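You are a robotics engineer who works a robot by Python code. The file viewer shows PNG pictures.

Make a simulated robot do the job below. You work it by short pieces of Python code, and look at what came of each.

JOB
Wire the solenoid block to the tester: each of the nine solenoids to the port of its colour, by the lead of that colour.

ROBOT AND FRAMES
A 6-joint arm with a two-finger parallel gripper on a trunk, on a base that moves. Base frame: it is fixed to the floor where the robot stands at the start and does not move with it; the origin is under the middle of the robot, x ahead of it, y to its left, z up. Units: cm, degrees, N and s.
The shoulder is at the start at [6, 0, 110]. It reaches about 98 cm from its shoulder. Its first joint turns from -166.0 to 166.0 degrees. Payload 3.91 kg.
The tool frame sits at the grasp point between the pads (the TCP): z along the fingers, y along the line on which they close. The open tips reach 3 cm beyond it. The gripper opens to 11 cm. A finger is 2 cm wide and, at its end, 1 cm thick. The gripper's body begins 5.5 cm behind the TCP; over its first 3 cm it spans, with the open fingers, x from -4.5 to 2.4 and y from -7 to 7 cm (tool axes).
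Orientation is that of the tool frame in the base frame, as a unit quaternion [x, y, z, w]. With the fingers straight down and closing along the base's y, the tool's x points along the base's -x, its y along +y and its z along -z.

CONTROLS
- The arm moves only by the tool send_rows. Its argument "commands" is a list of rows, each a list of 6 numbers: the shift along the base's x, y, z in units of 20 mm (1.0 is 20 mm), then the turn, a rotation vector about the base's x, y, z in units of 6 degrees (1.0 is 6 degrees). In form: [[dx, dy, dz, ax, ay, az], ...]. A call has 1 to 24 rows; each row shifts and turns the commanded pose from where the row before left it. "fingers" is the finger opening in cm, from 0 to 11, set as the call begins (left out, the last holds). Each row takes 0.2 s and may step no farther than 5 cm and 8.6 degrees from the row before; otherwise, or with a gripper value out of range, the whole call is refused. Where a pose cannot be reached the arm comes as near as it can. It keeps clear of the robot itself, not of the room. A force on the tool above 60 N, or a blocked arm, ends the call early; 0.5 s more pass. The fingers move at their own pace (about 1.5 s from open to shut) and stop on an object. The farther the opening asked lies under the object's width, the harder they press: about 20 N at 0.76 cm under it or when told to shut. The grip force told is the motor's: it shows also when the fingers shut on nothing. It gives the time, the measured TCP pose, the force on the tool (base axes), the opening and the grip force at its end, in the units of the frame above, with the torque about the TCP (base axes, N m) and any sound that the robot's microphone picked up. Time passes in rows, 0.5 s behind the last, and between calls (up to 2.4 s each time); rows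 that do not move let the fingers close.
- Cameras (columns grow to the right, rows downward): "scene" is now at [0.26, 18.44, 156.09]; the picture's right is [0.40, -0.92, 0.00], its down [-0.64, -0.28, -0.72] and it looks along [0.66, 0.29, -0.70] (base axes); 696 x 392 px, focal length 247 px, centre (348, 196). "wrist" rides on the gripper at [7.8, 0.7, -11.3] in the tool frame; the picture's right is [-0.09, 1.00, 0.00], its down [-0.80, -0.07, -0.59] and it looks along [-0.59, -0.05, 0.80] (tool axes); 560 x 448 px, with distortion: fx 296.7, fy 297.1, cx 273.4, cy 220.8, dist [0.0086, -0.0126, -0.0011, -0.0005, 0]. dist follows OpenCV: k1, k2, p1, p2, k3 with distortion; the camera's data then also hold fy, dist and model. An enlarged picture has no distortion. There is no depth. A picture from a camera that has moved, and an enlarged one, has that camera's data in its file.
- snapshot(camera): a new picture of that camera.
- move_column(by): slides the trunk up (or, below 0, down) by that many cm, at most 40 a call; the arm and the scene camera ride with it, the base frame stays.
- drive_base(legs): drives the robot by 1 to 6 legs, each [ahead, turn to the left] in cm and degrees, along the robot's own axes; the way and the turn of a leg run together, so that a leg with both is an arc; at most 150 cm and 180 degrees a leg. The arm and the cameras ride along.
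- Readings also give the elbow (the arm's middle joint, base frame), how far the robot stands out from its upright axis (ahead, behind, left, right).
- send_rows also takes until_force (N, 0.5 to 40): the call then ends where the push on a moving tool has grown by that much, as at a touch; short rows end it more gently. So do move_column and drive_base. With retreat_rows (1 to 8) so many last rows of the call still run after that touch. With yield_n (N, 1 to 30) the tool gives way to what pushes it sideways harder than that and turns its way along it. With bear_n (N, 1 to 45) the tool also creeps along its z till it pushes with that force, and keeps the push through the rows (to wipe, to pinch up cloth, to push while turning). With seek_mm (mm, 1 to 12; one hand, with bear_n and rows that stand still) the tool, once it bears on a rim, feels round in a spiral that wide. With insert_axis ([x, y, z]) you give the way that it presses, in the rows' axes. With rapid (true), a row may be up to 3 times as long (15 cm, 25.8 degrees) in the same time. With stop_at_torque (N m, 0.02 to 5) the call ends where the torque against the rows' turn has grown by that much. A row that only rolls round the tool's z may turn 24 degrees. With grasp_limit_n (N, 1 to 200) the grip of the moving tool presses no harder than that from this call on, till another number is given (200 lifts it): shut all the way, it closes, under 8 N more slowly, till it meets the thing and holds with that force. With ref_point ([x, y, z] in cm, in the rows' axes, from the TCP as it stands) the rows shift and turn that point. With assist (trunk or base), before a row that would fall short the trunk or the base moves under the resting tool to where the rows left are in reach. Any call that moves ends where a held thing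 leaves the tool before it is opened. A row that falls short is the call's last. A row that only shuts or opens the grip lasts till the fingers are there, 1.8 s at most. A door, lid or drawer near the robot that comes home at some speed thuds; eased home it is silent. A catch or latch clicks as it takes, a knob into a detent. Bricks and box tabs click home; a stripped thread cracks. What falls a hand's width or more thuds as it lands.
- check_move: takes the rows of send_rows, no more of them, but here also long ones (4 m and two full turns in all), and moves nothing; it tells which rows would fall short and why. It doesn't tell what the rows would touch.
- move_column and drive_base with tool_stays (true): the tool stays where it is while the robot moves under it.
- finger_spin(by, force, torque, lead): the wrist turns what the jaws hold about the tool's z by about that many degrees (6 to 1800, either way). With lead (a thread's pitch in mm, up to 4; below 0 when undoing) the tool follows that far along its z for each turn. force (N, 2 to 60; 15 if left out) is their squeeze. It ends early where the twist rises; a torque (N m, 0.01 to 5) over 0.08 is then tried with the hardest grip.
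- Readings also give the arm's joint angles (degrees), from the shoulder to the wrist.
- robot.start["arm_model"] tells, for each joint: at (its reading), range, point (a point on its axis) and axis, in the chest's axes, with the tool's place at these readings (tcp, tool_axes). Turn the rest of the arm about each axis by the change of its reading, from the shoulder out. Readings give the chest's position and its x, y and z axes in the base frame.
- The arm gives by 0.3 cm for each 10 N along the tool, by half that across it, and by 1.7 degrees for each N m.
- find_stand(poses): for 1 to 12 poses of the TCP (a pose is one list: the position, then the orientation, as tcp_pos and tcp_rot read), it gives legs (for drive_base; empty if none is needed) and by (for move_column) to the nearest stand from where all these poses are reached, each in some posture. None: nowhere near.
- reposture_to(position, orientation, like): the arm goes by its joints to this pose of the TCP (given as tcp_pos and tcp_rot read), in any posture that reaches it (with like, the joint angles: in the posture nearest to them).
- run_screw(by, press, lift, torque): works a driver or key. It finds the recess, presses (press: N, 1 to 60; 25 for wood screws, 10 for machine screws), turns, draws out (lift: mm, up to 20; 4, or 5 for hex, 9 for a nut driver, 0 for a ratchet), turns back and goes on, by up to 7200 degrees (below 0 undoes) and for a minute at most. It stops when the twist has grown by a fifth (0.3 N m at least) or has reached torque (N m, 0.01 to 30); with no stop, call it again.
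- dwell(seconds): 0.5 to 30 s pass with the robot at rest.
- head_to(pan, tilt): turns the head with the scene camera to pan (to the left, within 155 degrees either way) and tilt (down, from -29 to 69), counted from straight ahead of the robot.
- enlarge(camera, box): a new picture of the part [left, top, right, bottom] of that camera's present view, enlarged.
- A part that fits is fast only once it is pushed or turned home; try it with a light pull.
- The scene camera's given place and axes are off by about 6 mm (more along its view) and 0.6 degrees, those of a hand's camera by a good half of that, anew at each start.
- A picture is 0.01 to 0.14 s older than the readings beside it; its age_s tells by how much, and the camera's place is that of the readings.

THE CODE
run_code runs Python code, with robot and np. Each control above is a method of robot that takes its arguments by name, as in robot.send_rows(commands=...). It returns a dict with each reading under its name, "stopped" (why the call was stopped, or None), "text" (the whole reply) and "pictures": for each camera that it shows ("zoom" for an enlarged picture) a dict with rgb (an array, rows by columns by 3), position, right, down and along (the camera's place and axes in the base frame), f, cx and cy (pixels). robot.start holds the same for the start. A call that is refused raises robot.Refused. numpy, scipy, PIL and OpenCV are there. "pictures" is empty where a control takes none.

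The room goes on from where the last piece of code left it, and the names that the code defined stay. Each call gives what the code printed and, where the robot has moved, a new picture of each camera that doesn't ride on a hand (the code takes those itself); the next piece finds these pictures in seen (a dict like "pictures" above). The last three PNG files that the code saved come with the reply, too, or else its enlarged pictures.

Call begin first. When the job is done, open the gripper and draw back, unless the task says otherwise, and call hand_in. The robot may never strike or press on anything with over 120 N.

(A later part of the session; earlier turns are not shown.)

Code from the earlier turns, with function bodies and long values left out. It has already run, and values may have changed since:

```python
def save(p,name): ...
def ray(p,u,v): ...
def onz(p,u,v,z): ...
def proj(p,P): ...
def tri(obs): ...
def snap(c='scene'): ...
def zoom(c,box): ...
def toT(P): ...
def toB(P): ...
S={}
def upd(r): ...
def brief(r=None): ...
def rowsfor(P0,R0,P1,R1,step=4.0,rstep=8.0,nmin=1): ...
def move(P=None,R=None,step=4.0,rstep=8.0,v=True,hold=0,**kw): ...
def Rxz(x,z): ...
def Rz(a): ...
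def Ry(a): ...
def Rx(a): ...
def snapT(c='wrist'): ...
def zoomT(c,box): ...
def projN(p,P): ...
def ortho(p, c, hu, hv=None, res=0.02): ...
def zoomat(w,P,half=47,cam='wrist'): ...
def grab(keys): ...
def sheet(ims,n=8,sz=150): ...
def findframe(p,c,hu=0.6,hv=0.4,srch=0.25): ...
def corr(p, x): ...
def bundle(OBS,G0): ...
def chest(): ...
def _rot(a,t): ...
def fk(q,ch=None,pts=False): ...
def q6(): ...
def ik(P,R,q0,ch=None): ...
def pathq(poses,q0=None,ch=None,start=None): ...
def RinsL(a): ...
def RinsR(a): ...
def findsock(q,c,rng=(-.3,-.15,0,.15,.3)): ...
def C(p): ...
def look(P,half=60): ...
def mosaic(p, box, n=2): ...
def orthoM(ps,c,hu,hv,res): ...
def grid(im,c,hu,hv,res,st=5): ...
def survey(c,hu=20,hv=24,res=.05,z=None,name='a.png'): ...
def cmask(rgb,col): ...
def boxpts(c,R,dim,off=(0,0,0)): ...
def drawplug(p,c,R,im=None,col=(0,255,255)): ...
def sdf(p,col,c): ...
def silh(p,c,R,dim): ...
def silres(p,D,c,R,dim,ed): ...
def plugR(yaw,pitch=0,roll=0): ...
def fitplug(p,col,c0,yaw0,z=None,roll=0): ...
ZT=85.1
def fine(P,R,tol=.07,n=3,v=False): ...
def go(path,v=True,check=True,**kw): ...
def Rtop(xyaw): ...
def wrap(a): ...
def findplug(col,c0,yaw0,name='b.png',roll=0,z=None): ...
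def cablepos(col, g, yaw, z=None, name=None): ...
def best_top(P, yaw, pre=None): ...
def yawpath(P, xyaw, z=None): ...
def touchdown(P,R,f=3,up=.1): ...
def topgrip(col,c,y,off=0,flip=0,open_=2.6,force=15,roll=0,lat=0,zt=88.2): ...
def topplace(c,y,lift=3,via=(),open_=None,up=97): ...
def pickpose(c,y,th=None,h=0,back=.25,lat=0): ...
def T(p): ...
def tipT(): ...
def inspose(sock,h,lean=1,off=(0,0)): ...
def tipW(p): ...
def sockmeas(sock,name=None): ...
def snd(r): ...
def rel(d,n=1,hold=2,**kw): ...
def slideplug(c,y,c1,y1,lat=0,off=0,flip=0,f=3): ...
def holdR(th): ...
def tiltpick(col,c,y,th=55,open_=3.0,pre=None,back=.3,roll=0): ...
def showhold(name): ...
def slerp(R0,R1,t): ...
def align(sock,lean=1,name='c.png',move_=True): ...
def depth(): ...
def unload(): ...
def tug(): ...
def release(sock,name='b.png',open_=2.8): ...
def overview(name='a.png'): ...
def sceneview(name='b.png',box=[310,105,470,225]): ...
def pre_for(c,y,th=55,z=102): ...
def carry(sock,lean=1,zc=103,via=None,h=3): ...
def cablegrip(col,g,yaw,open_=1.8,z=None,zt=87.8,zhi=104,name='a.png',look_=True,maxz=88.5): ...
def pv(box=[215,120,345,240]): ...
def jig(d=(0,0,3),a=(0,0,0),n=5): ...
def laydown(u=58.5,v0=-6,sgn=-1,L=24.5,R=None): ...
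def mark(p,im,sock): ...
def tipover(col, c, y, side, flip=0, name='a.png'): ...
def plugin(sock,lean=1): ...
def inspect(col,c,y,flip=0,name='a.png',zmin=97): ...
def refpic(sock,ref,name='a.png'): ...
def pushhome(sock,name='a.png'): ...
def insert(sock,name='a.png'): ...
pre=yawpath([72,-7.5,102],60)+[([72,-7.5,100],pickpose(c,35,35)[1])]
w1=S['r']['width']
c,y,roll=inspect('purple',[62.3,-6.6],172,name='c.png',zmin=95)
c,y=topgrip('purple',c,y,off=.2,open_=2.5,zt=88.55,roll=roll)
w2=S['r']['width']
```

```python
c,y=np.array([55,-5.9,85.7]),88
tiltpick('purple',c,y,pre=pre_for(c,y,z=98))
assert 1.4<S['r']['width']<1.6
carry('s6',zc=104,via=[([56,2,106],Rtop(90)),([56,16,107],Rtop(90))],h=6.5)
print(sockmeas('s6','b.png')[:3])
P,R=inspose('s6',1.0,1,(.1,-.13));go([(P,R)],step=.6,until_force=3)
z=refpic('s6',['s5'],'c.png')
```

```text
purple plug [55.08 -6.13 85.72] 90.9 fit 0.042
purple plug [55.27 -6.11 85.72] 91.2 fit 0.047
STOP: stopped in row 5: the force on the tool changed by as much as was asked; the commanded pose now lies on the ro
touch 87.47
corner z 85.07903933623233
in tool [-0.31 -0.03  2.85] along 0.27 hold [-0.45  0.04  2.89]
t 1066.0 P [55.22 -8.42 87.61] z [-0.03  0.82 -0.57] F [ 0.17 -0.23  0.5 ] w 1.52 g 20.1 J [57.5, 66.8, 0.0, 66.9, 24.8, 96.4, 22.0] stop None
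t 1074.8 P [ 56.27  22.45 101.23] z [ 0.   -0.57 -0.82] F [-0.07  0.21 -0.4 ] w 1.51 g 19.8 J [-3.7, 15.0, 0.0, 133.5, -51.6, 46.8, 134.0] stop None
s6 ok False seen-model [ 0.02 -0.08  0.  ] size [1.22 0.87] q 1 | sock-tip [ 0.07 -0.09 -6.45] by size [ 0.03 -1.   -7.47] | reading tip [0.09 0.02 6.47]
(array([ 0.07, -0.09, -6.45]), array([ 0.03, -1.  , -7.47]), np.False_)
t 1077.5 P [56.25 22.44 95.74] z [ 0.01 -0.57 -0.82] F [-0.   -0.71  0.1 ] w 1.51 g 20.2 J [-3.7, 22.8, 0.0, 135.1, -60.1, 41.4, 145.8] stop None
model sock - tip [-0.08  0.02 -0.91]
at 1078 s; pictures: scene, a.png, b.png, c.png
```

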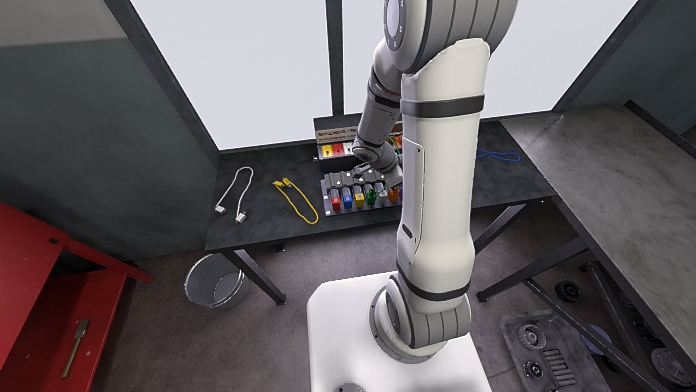

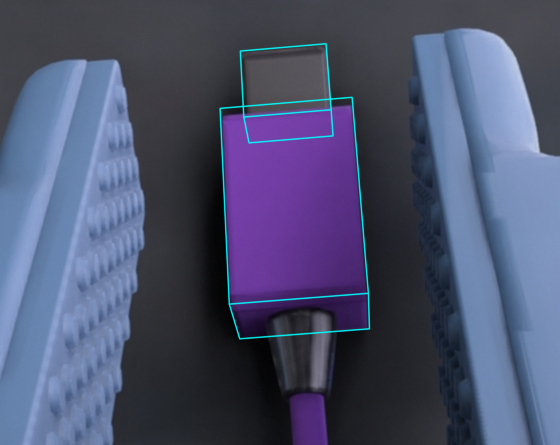

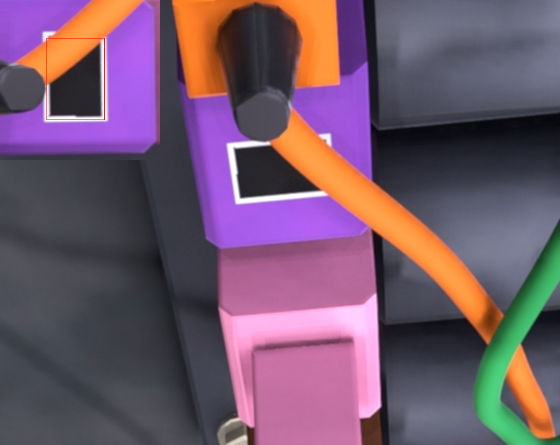

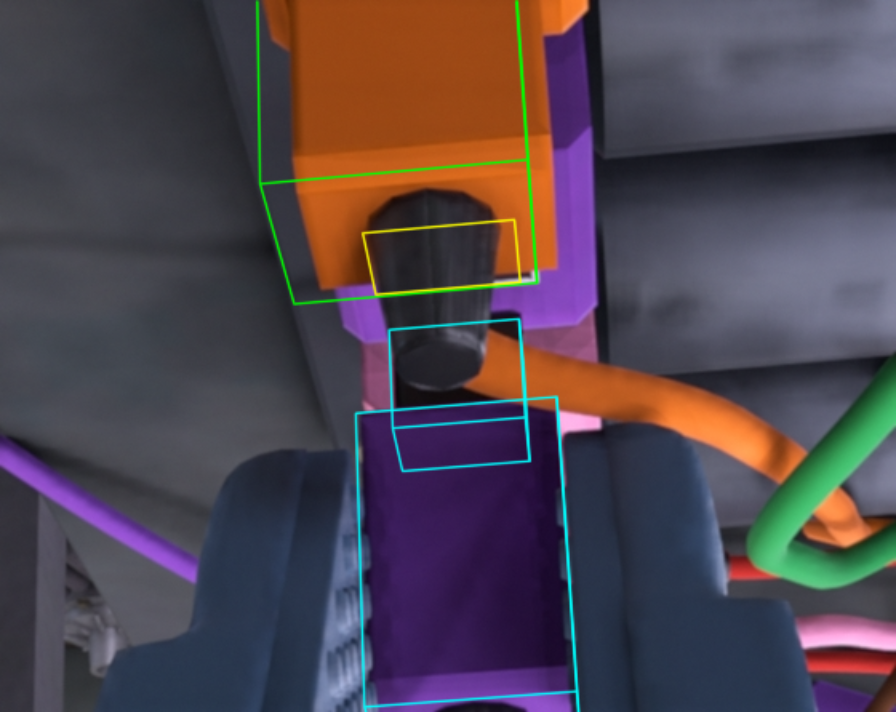

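```python
rel([.04,.03,0],1,1);S['h']=.9;S['zdeck']=S['P'][2]-.9
ok=insert('s6');print(ok)
if ok:
    tug();release('s6')
    go([([58,20,114],Rtop(110)),([61,-3,112],Ry(5)*Rtop(180))],fingers=11,hold=2)
    ps=survey([64,2],hu=16,hv=22,name='c.png')
```

```text
first stop depth 0.51 [-0.68 -0.5  -1.9 ] True
push travel 0.64 [-1.21 -0.63  0.1 ] True []
push travel 0.67 [-1.27 -1.02  1.3 ] True []
True
tug [ 0.15  0.32 -2.96] depth 1.17 1.16 1.17
t 1093.9 P [ 56.19  26.93 105.28] z [ 0.01 -0.58 -0.82] F [ 0.35 -0.36 -0.1 ] w 2.8 g 0.1 J [-10.9, 10.5, 0.0, 131.1, -44.5, 54.5, 131.7] stop None
t 1097.6 P [ 60.91  -3.07 111.89] z [-0.09 -0.   -1.  ] F [ 0.56 -0.29  0.8 ] w 10.94 g 0.0 J [38.7, 25.1, 0.0, 89.9, -3.6, 69.1, -37.7] stop None
at 1098 s; pictures: scene, a.png, b.png, c.png
```

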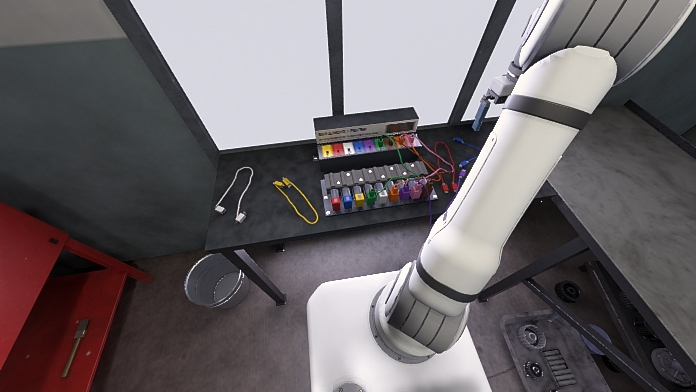

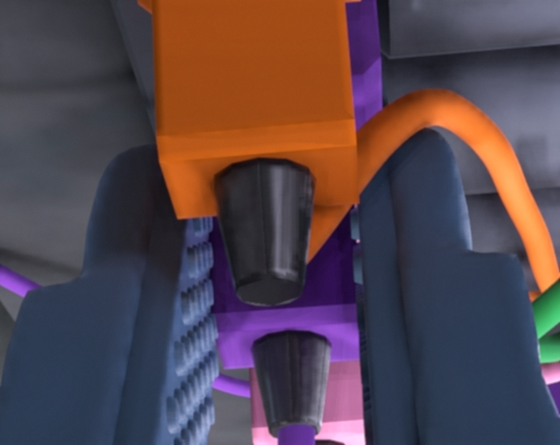

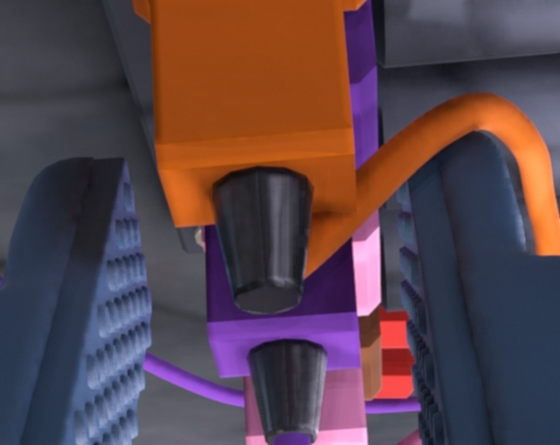

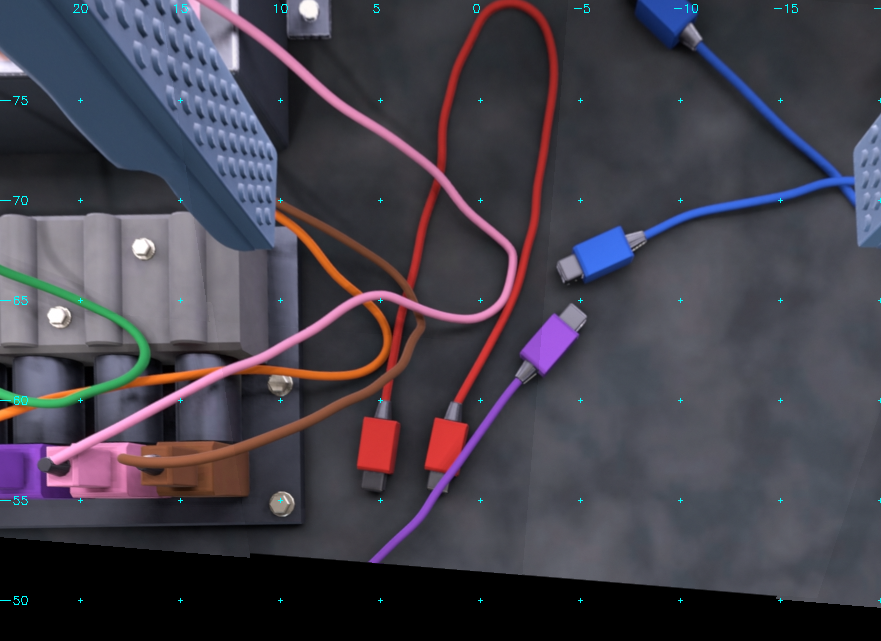

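```python
c,y,roll=inspect('purple',[63,-3.6],-42,flip=180,name='c.png',zmin=102)
c,y=topgrip('purple',c,y,off=.2,flip=180,open_=2.4,zt=88.55,roll=roll)
topplace([60.5,-6],25,lift=1.5,up=96)
c,y,roll=inspect('purple',[60.5,-6],25,flip=180,name='c.png',zmin=96)
assert roll==0
go([([60,-6,102],S['R'])],v=False)
tiltpick('purple',c,y,pre=yawpath([59,-6.5,102],70)+[([59,-6.5,100],pickpose(c,50,35)[1])])
```

```text
purple roll 0 [62.93 -3.44 85.72] -41.1 fits [np.float64(0.035), np.float64(0.083)]
purple plug [62.82 -3.39 85.72] -41.1 fit 0.034
no touch 88.56
t 1106.8 P [63.   -3.71 88.67] z [ 0. -0. -1.] F [ 1.23 -0.59  0.6 ] w 1.52 g 12.7 J [39.2, 44.0, 0.0, 98.6, 0.0, 37.2, 1.8] stop None
no touch 88.73
t 1113.0 P [60.53 -5.92 96.03] z [-0. -0. -1.] F [ 0.83 -0.53 -0.4 ] w 2.77 g 5.5 J [42.4, 36.4, 0.0, 98.3, -0.5, 45.4, -66.9] stop None
purple roll 90 [61.36 -5.46 85.92] 126.7 fits [np.float64(0.058), np.float64(0.032)]
Traceback (most recent call last):
  File "code103", line 6, in <module>
    assert roll==0
           ^^^^^^^
AssertionError
at 1114 s; pictures: scene, a.png, b.png, c.png
```

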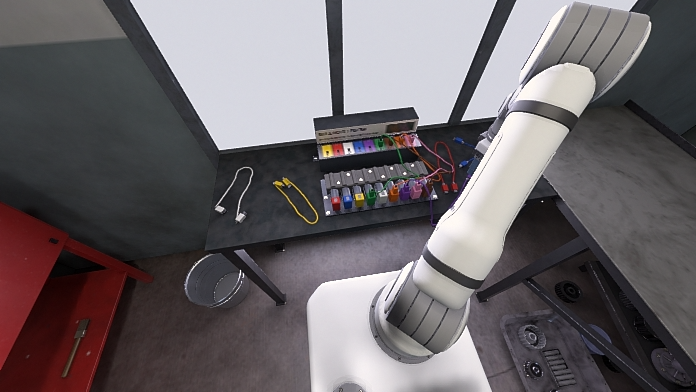

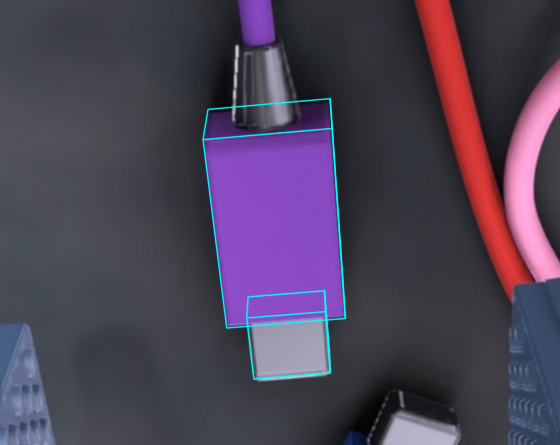

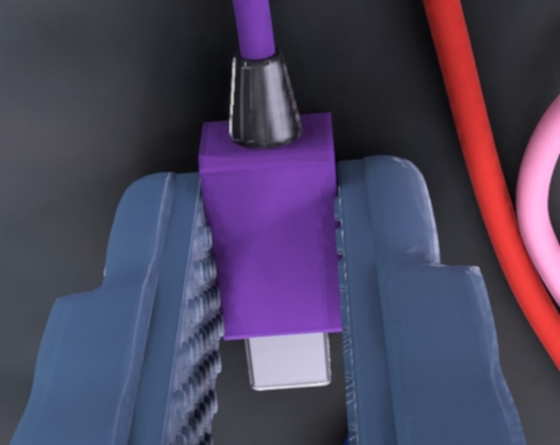

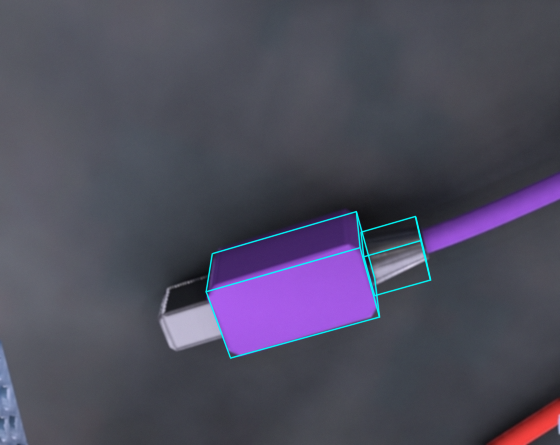

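```python
c=np.array([61.36,-5.46,85.9]);y=-53.3
c,y=topgrip('purple',c,y,off=.2,flip=180,open_=2.2,zt=88.5,roll=90)
topplace([57.5,-14],-80,lift=1.5,via=[([59,-13],-70)],up=96)
c,y,roll=inspect('purple',[57.5,-14],-80,flip=180,name='c.png',zmin=96);save(snapT(),'a.png')
```

```text
purple plug [61.51 -5.57 85.92] -50.8 fit 0.044
no touch 88.52
t 1122.3 P [61.61 -5.74 88.46] z [-0.01  0.   -1.  ] F [0.74 0.19 0.5 ] w 1.22 g 14.4 J [41.6, 44.6, 0.0, 97.3, -0.1, 38.5, 8.8] stop None
STOP: stopped in row 3: the force on the tool changed by as much as was asked; the commanded pose now lies on the ro
touch 88.55
t 1128.6 P [ 57.59 -13.99  95.76] z [-0.  0. -1.] F [0.52 0.12 0.4 ] w 2.24 g 0.2 J [50.3, 41.0, 0.0, 89.8, -0.2, 49.4, 29.8] stop None
purple roll 90 [ 57.32 -13.75  85.92] -77.3 fits [np.float64(0.087), np.float64(0.047)]
at 1130 s; pictures: scene, b.png, c.png, a.png
```

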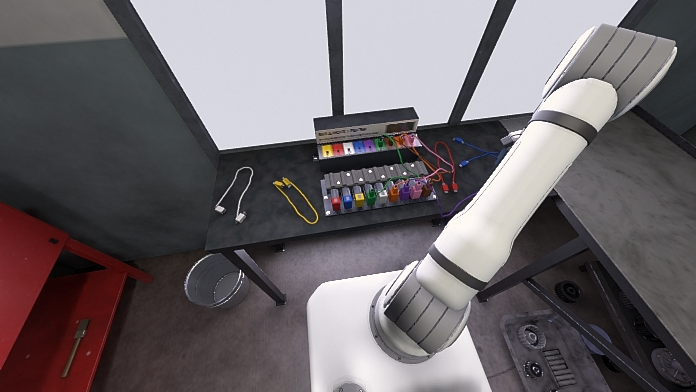

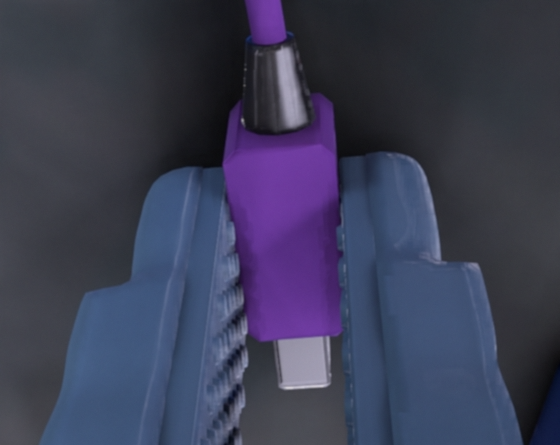

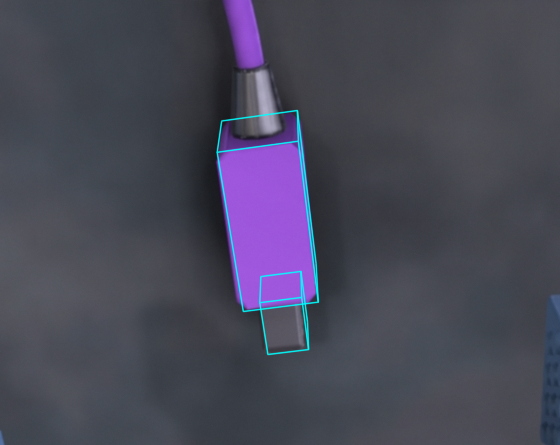

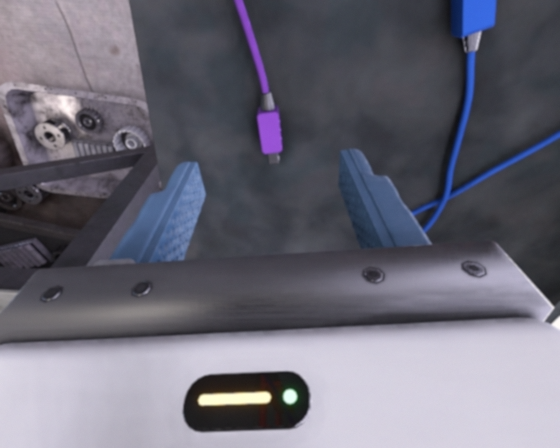

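```python
c,y=tipover('purple',c,y,+1,flip=180,name=None)
c,y,roll=inspect('purple',c,y,name='c.png',zmin=95)
for yy in (y,-90):
    P1,R1=pickpose(c,yy,h=4)
    pre=[([c[0],c[1]+2,100],Rtop(255)),([c[0],c[1]+2,99],pickpose(c,yy-20,35)[1])]
    qs,e,m=pathq(pre+[(P1+[0,0,2],R1),pickpose(c,yy)]);print(yy,qs[-1],e,m)
```

```text
purple plug [ 57.33 -13.56  85.92] -78.8 fit 0.023
t 1139.5 P [ 57.7  -13.55  89.67] z [-0.01  0.   -1.  ] F [-0.34 -0.25  0.  ] w 0.0 g 0.0 J [49.8, 46.4, 0.0, 91.0, -0.2, 43.0, -60.7] stop None
purple roll 0 [ 59.43 -12.67  85.72] -67.6 fits [np.float64(0.036), np.float64(0.08)]
-67.57232003707993 [  39.52   46.19  122.69 -147.35   45.39   -7.3 ] 9.990554711080631e-14 [116.32  71.81  22.42  16.65  62.63  36.21]
-90 [  32.59   48.75  113.7  -109.86   47.14  -20.24] 5.233040499350503e-14 [116.32  69.25  31.5   54.14  62.63  36.21]
at 1146 s; pictures: scene, c.png
```

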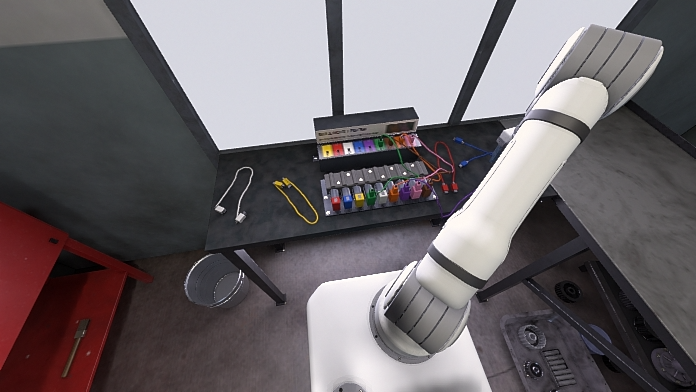

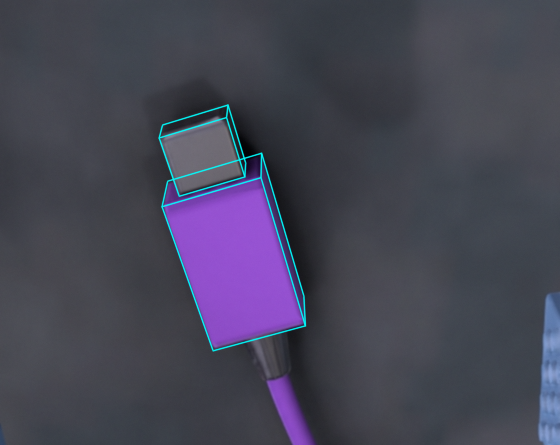

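```python
pre=[([c[0],c[1]+2,100],Rtop(255)),([c[0],c[1]+2,99],pickpose(c,y-20,35)[1])]
tiltpick('purple',c,y,pre=pre)
assert 1.4<S['r']['width']<1.6
Pi,Ri=inspose('p4',3)
go([(S['P']+[0,1,5],pickpose(c,y-20,40)[1]),([59,-6,103],Rtop(250)),([60,4,110],Rtop(190)),([63,16,110],Rtop(130)),([68,27,107],RinsL(15)),(Pi+[0,0,4],Ri)],step=1.6,rstep=6)
go([(Pi,Ri)],step=1.5,until_force=4)
plugin('p4')
```

```text
purple plug [ 59.29 -12.65  85.72] -67.6 fit 0.033
purple plug [ 59.29 -12.67  85.72] -67.4 fit 0.035
STOP: stopped in row 5: the force on the tool changed by as much as was asked; the commanded pose now lies on the ro
touch 87.47
corner z 85.08281899338233
in tool [-0.36  0.1   2.97] along 0.34 hold [-0.42  0.04  2.94]
t 1154.6 P [ 58.51 -10.55  87.63] z [ 0.31 -0.75 -0.58] F [ 0.48  0.53 -0.2 ] w 1.52 g 20.1 J [39.4, 45.9, 0.0, 122.9, -147.1, 44.8, -7.8] stop None
t 1166.8 P [ 75.2   30.38 103.58] z [ 0.   -0.57 -0.82] F [-0.18  0.13  0.4 ] w 1.52 g 19.7 J [-10.5, 34.1, 0.0, 95.4, -39.0, 63.5, 121.8] stop None
t 1169.0 P [75.48 30.42 99.48] z [ 0.01 -0.57 -0.82] F [ 1.29  1.22 -0.7 ] w 1.52 g 20.1 J [-10.5, 37.5, 0.0, 96.7, -40.8, 59.6, 124.9] stop None
p4 ok True seen-model [ 0.02 -0.07  0.  ] size [1.3  0.89] q 54 | sock-tip [ 0.26 -0.19 -1.26] by size [ 0.26 -0.18 -1.26] | reading tip [-0.15  0.07  1.37]
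p4 ok True seen-model [ 0.07 -0.06  0.  ] size [1.29 0.88] q 55 | sock-tip [ 0.05  0.03 -1.17] by size [ 0.05 -0.09 -1.26] | reading tip [ 0.06 -0.07  1.4 ]
p4 ok True seen-model [0.02 0.01 0.  ] size [1.29 0.88] q 48 | sock-tip [ 0.05  0.1  -1.17] by size [ 0.05  0.02 -1.23] | reading tip [-0.08 -0.28  1.12]
first stop depth 0.08 [-0.26 -0.37 -1.  ] True
push travel 0.72 [-0.16 -0.38  0.  ] True []
push travel 0.72 [-0.43 -0.14  3.6 ] True []
tug [-0.95  0.23 -2.48] depth 0.78 0.77 0.79
t 1190.6 P [ 75.29  34.84 107.26] z [ 0.01 -0.57 -0.82] F [ 0.19  0.58 -0.2 ] w 2.8 g 0.2 J [-15.0, 32.4, 0.0, 91.9, -36.6, 69.5, 121.3] stop None
at 1191 s; pictures: scene, c.png, a.png, b.png
```

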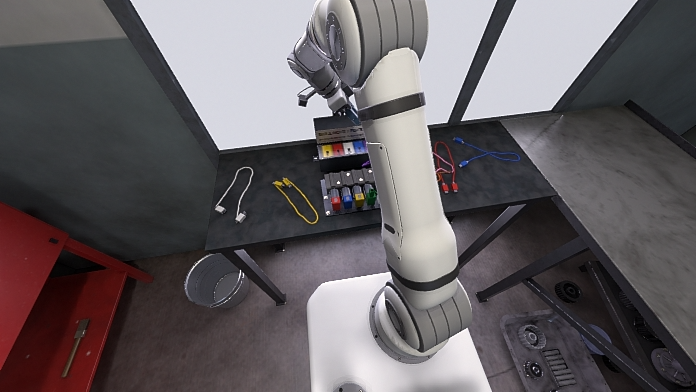

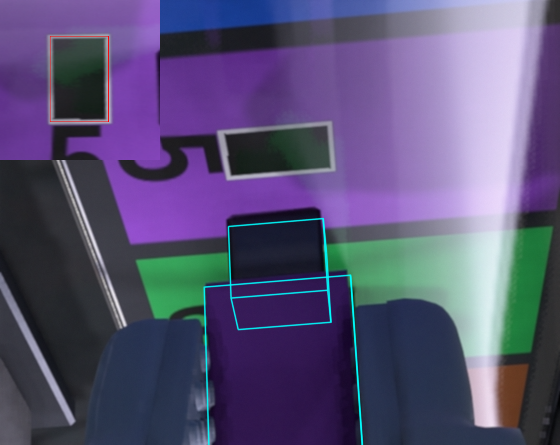

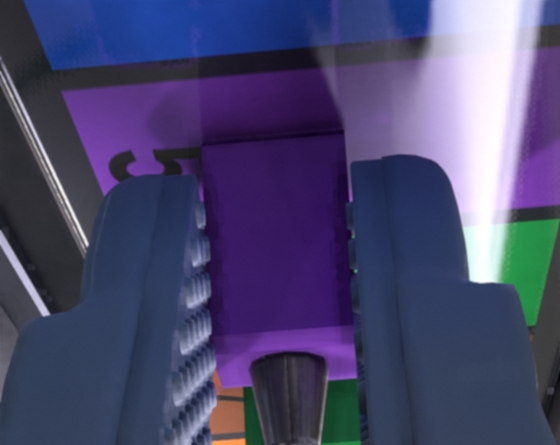

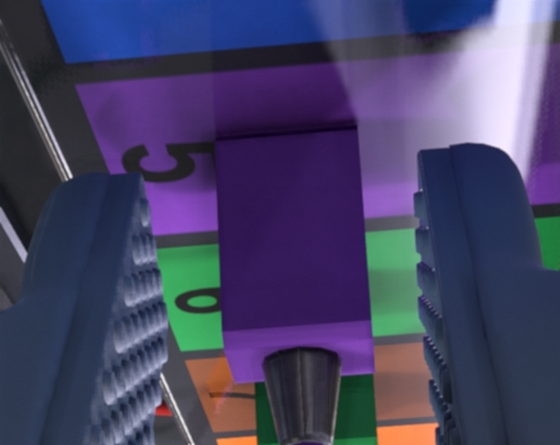

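```python
go([([68,38,118],Rtop(110))],v=False);overview('a.png');sceneview('b.png',[315,110,475,230])
```

```text
at 1198 s; pictures: scene, a.png, b.png
```

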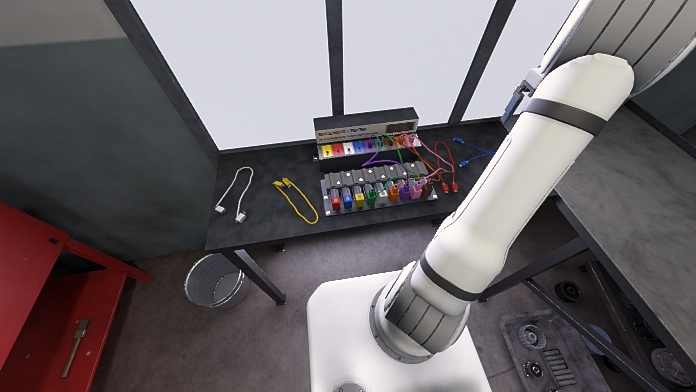

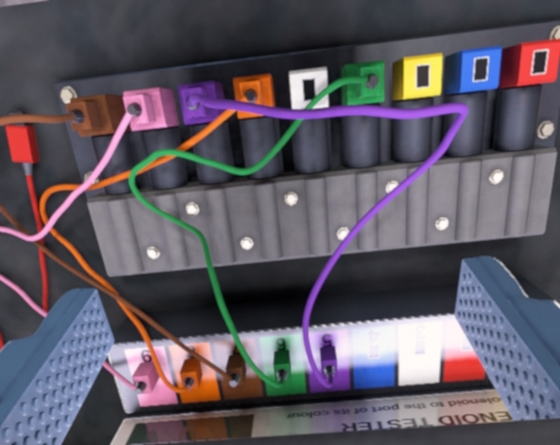

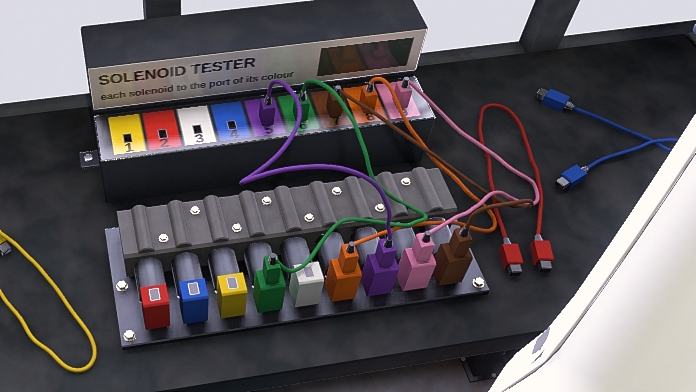

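```python
zs=zoomT('scene',[315,110,475,230])
go([([63,26,119],Ry(8)*Rtop(180))],fingers=11,hold=3,v=False)
w1=C(snapT());save(w1,'a.png')
go([([62,44,118],Rtop(100))],hold=3,v=False)
w2=C(snapT());save(w2,'b.png')
```

```text
at 1203 s; pictures: scene, a.png, b.png
```

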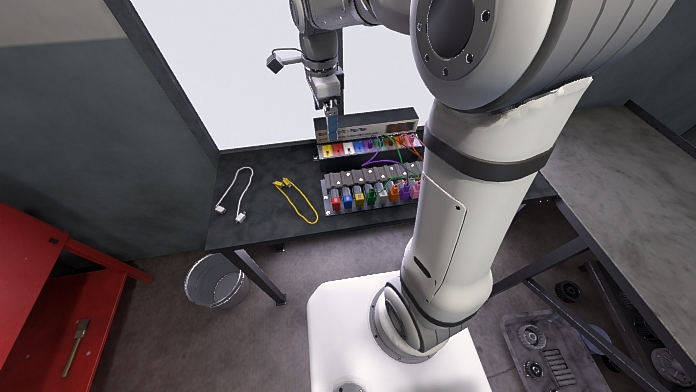

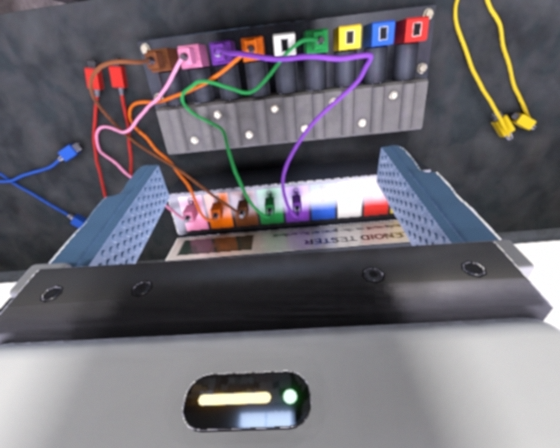

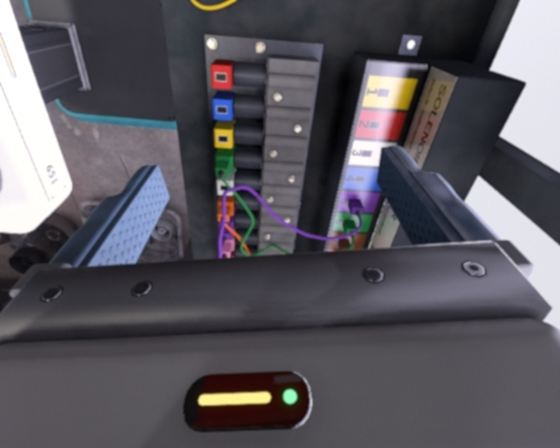

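```python
A,e=tri([(w1,371,60),(w2,240,188)]);print(A,e)
R=Rtop(180)
go([([A[0]+.3,A[1]-.3,112],R)],fingers=3.5,v=False)
go([([A[0]+.3,A[1]-.3,A[2]+2.0],R)],step=1,until_force=3);save(snapT(),'a.png')
rel([0,0,0],1,5,fingers=0,grasp_limit_n=200);brief();save(zoomT('wrist',[200,110,340,222]),'b.png')
```

```text
[ 58.78  35.05 101.76] [0.5905744065919402, 0.5905744065919535]
t 1209.5 P [ 58.87  34.76 103.94] z [-0.  0. -1.] F [ 0.23  0.17 -0.2 ] w 3.45 g 0.1 J [-4.2, 10.9, 0.0, 125.5, 0.4, 43.7, 4.1] stop None
t 1211.5 P [ 58.88  34.76 103.92] z [-0.  0. -1.] F [ 0.56 -0.29  0.  ] w 0.31 g 20.4 J [-4.2, 10.9, 0.0, 125.5, 0.4, 43.7, 4.1] stop None
at 1211 s; pictures: scene, a.png, b.png
```

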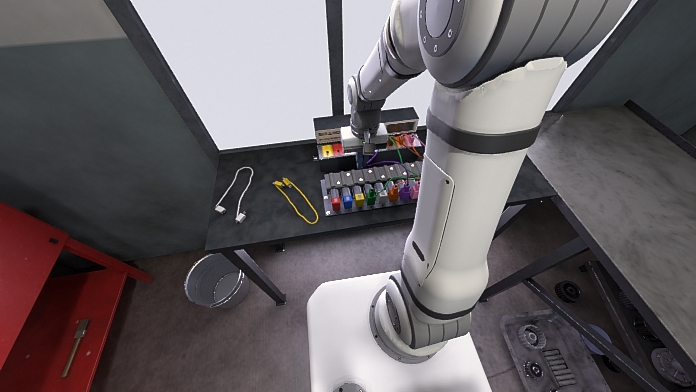

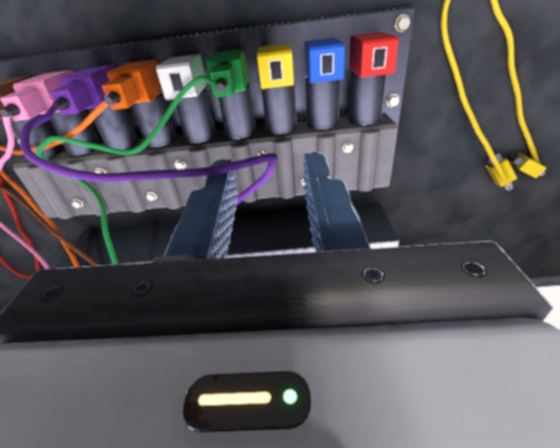

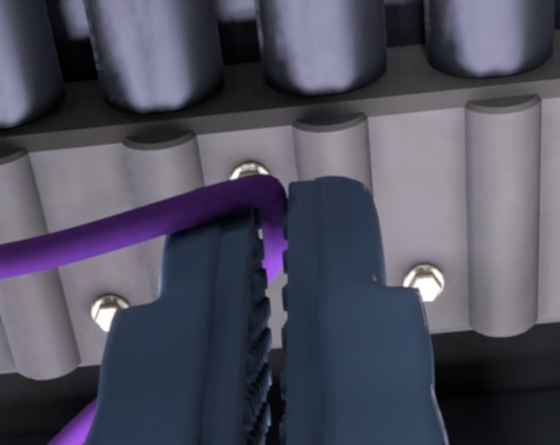

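```python
go([([61,30,108.5],R),([63.5,23,110],R),([66,16,106],R),([67.5,12.5,100],R)],step=1,until_force=4)
upd(robot.dwell(seconds=2))
rel([0,0,0],1,4,fingers=2.0)
go([(S['P']+[0,0,14],R)],step=2,v=False)
overview('a.png');sceneview('b.png',[315,110,475,230])
```

```text
t 1224.4 P [67.74 12.41 99.99] z [ 0.    0.01 -1.  ] F [ 0.45  0.34 -0.6 ] w 0.31 g 19.8 J [21.9, 28.6, 0.0, 104.9, 0.3, 46.6, -22.6] stop None
at 1234 s; pictures: scene, a.png, b.png
```

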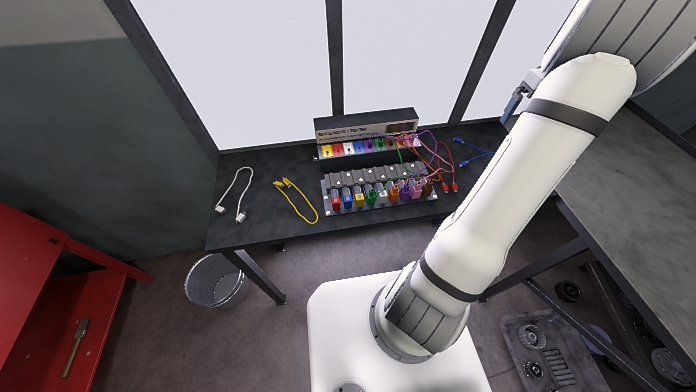

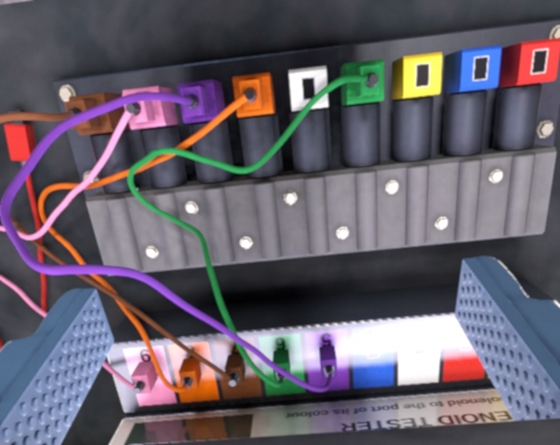

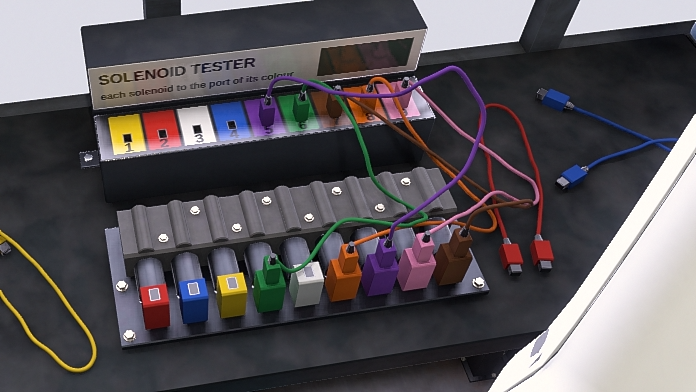

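```python
go([([60,25,119],Rtop(180)),([60,60,110],Ry(8)*Rtop(180))],fingers=11,hold=2)
ps=survey([66,62],hu=18,hv=23,res=.05,name='a.png',z=ZT+.4)
```

```text
t 1238.7 P [ 59.95  59.96 110.07] z [-0.14  0.   -0.99] F [-0.93 -0.16 -0.3 ] w 11.0 g 0.2 J [-33.0, 21.0, 0.0, 99.7, 4.9, 66.3, 30.6] stop None
at 1239 s; pictures: scene, a.png
```

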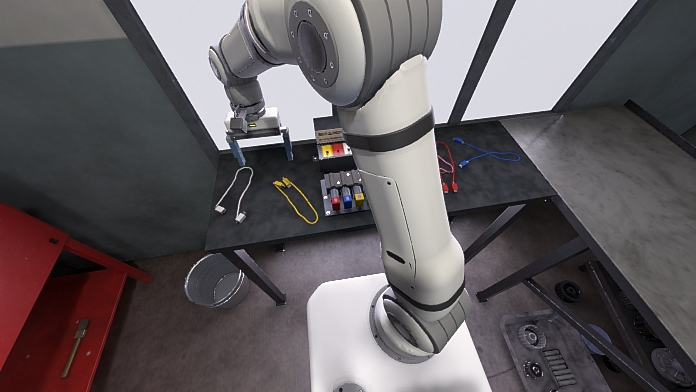

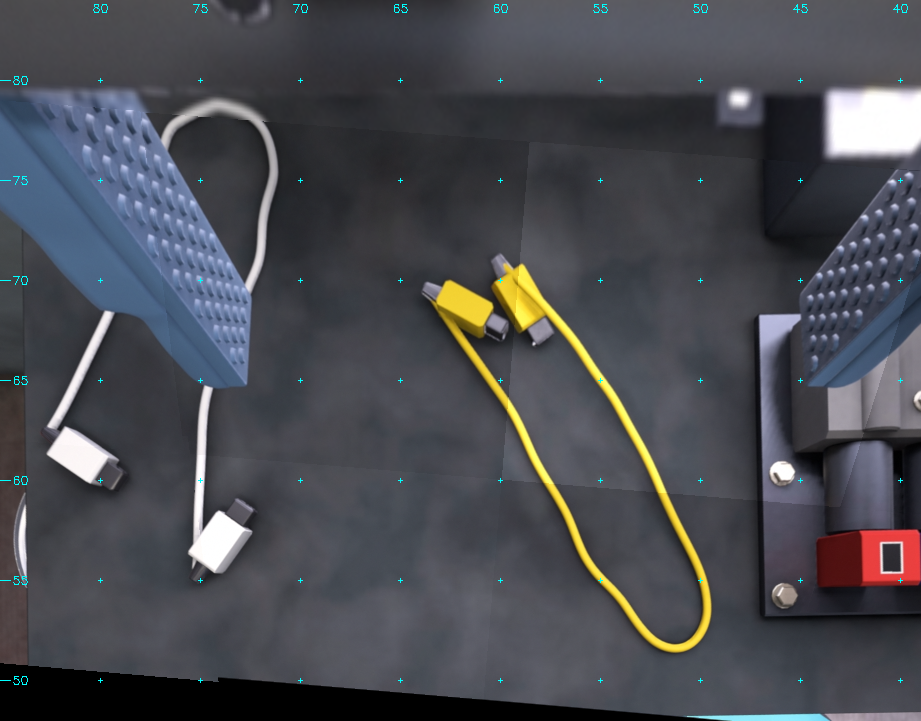

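```python
cablegrip('yellow',[51.6,51.4],95,open_=2.0,name=None)
assert S['r']['width']>.15
R=S['R']
go([([55,54,98],R),([63,58,110],R),([70,58,116],Rtop(140)),([79,53,116],Rtop(180))],step=1.3,rstep=5)
upd(robot.dwell(seconds=5));save(snapT(),'a.png')
R=Rtop(180)
go([([79.5,53+s,88+h],R) for s,h in [(1,24),(4,21.5),(8,17),(12,11),(14.5,5),(15,1.2)]],step=1.2)
rel([0,0,0],1,3,fingers=1.8)
go([(S['P']+[-1,0,9],R),([66,60,112],Ry(5)*R)],v=False);rel([0,0,0],1,6,fingers=11)
ps=survey([69,62],hu=19,hv=23,res=.06,name='c.png',z=ZT+.4)
```

```text
yellow cable [51.6 51.4 85.4] 85.4 [-0.12  0.   -0.39]
STOP: stopped in row 7: the force on the tool changed by as much as was asked; the commanded pose now lies on the ro
t 1246.0 P [51.45 51.53 88.27] z [ 0.  0. -1.] F [-0.56  0.99  2.5 ] w 2.04 g 0.1 J [-31.7, 29.3, 0.0, 133.3, 0.1, 17.4, 116.5] stop stopped in row 7: the force on the tool changed by as much as was asked; the commanded pose now lies on the row's line, as far along as the tool got
t 1248.0 P [51.46 51.53 88.32] z [ 0.  0. -1.] F [0.03 0.2  1.5 ] w 0.0 g 14.5 J [-31.7, 29.2, 0.0, 133.2, 0.1, 17.5, 116.6] stop None
Traceback (most recent call last):
  File "code112", line 3, in <module>
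    assert S['r']['width']>.15
           ^^^^^^^^^^^^^^^^^^^
AssertionError
at 1248 s; pictures: scene, b.png
```

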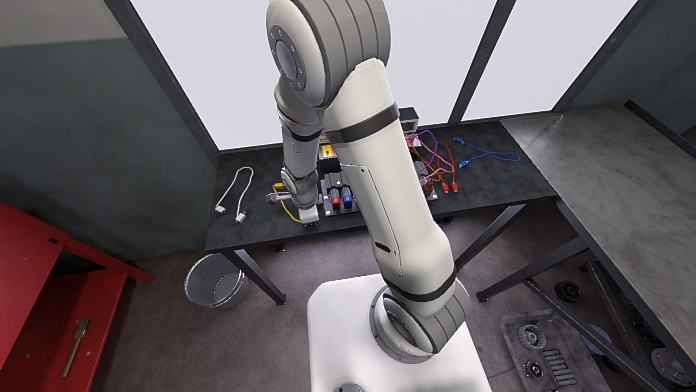

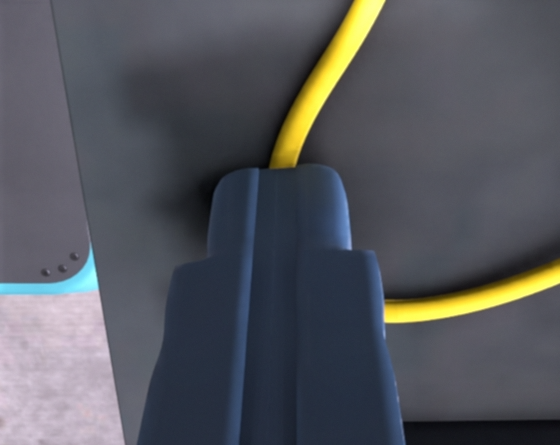

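```python
go([(S['P']+[0,0,6],S['R'])],v=False);rel([0,0,0],1,4,fingers=7)
w,z=look([53,52,85.4],100);save(grid(ortho(z,[53,52,85.4],5,5,.02),[53,52],5,5,.02,2),'a.png')
```

```text
at 1251 s; pictures: scene, a.png
```

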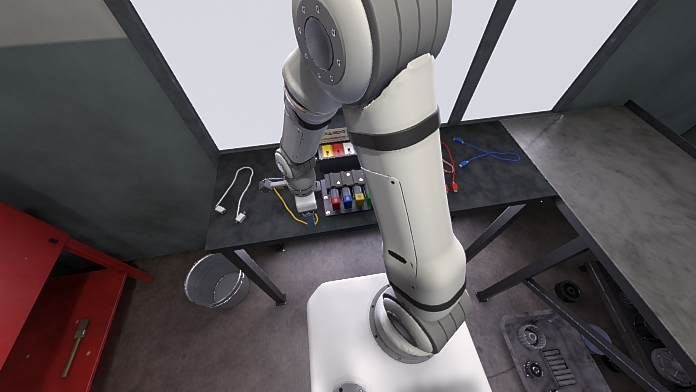

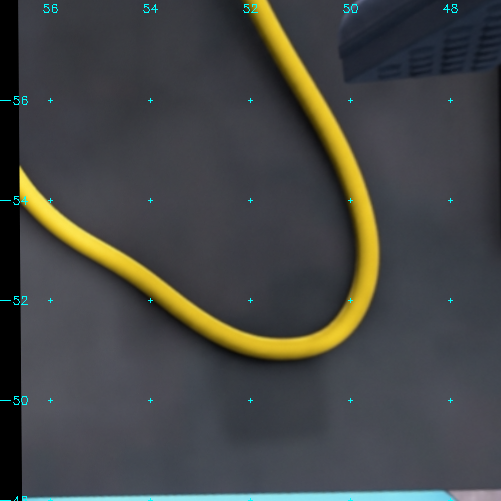

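```python
go([(S['P']+[0,1,6],S['R'])],v=False)
cablegrip('yellow',[51.7,53.2],235,open_=1.8,name=None,zhi=100)
assert S['r']['width']>.15
R=S['R']
go([([55,55,98],R),([63,58,110],R),([70,58,118],Rtop(200)),([78,54,117],Rtop(180))],step=1.3,rstep=5)
upd(robot.dwell(seconds=5));save(snapT(),'a.png')
R=Rtop(180)
go([([79.5,53+s,88+h],R) for s,h in [(1,26),(4,22),(8,17),(12,11),(14.5,5),(15,1.2)]],step=1.2)
rel([0,0,0],1,3,fingers=1.8)
go([(S['P']+[-1,0,9],R),([66,60,112],Ry(5)*R)],v=False);rel([0,0,0],1,6,fingers=11)
ps=survey([69,62],hu=19,hv=23,res=.06,name='c.png',z=ZT+.4)
```

```text
yellow cable [51.59 53.28 85.4 ] 236.8 [-0.11 -0.14 -0.06]
STOP: stopped in row 7: the force on the tool changed by as much as was asked; the commanded pose now lies on the ro
t 1260.2 P [51.66 53.33 87.93] z [-0.   -0.01 -1.  ] F [-0.26 -0.37  0.3 ] w 1.76 g 0.1 J [-34.1, 30.5, 0.0, 131.5, -0.7, 18.2, -20.5] stop stopped in row 7: the force on the tool changed by as much as was asked; the commanded pose now lies on the row's line, as far along as the tool got
t 1262.0 P [51.66 53.34 87.93] z [-0.   -0.01 -1.  ] F [-0.85 -0.28  1.8 ] w 0.33 g 20.0 J [-34.1, 30.5, 0.0, 131.5, -0.6, 18.2, -20.6] stop None
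t 1270.2 P [ 77.87  54.01 117.04] z [-0.01 -0.   -1.  ] F [0.37 0.45 0.4 ] w 0.33 g 20.2 J [-20.9, 33.9, 0.0, 67.3, 0.1, 79.0, 20.7] stop None
t 1282.2 P [79.58 68.03 89.21] z [ 0.    0.01 -1.  ] F [-0.7  -1.31 -0.8 ] w 0.33 g 20.1 J [-31.1, 60.5, 0.0, 62.1, 0.3, 57.0, 31.3] stop None
at 1288 s; pictures: scene, b.png, a.png, c.png
```

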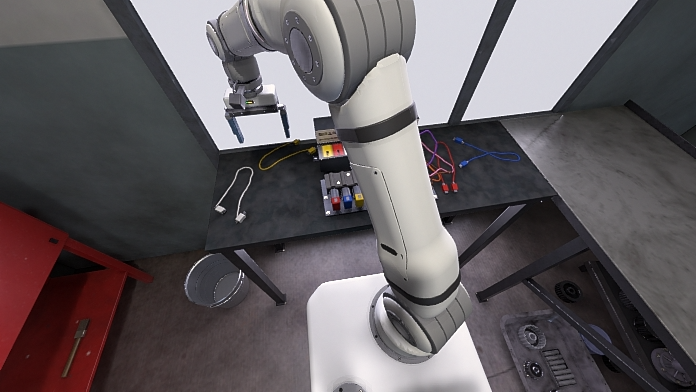

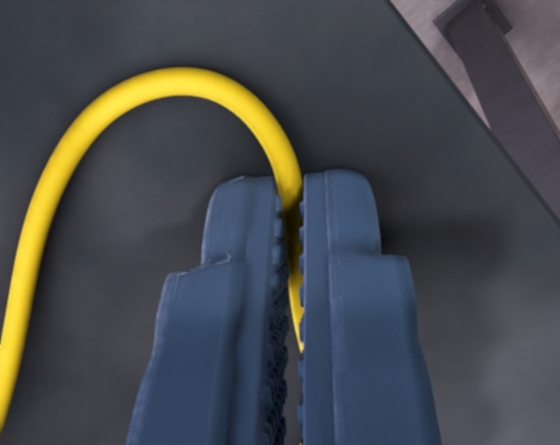

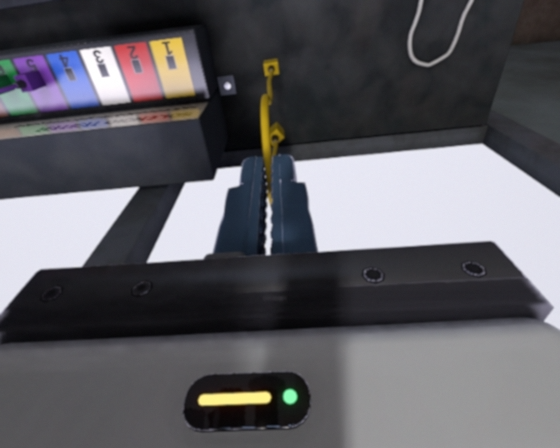

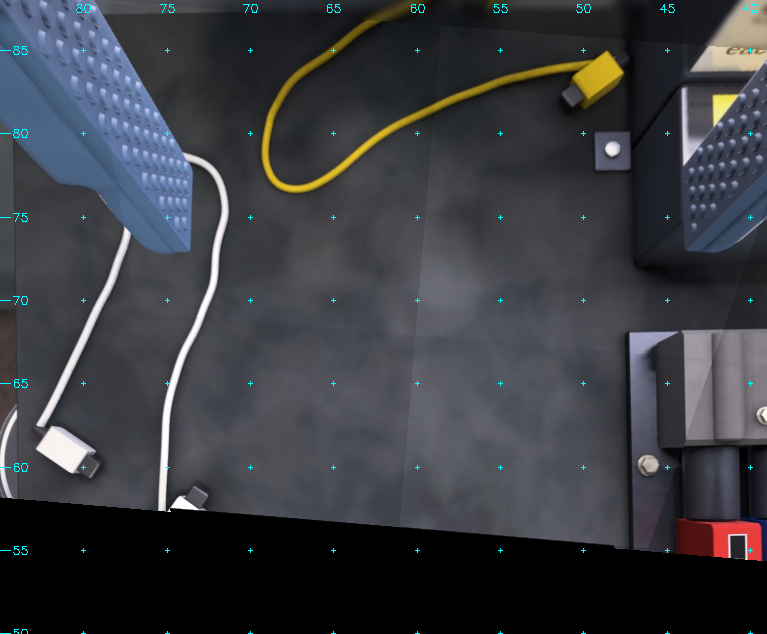

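```python
save(zoomT('scene',[250,125,330,180]),'a.png')
go([([62,28,120],Rtop(180)),([66,-14,112],Ry(5)*Rtop(180))],hold=2)
ps=survey([70,-10],hu=17,hv=23,name='b.png',z=ZT+.4)
```

```text
t 1293.2 P [ 65.77 -14.08 111.94] z [-0.09  0.   -1.  ] F [-0.88  0.23 -0.2 ] w 10.98 g 0.1 J [43.6, 42.0, 0.0, 61.1, -3.5, 80.6, -43.3] stop None
at 1293 s; pictures: scene, a.png, b.png
```

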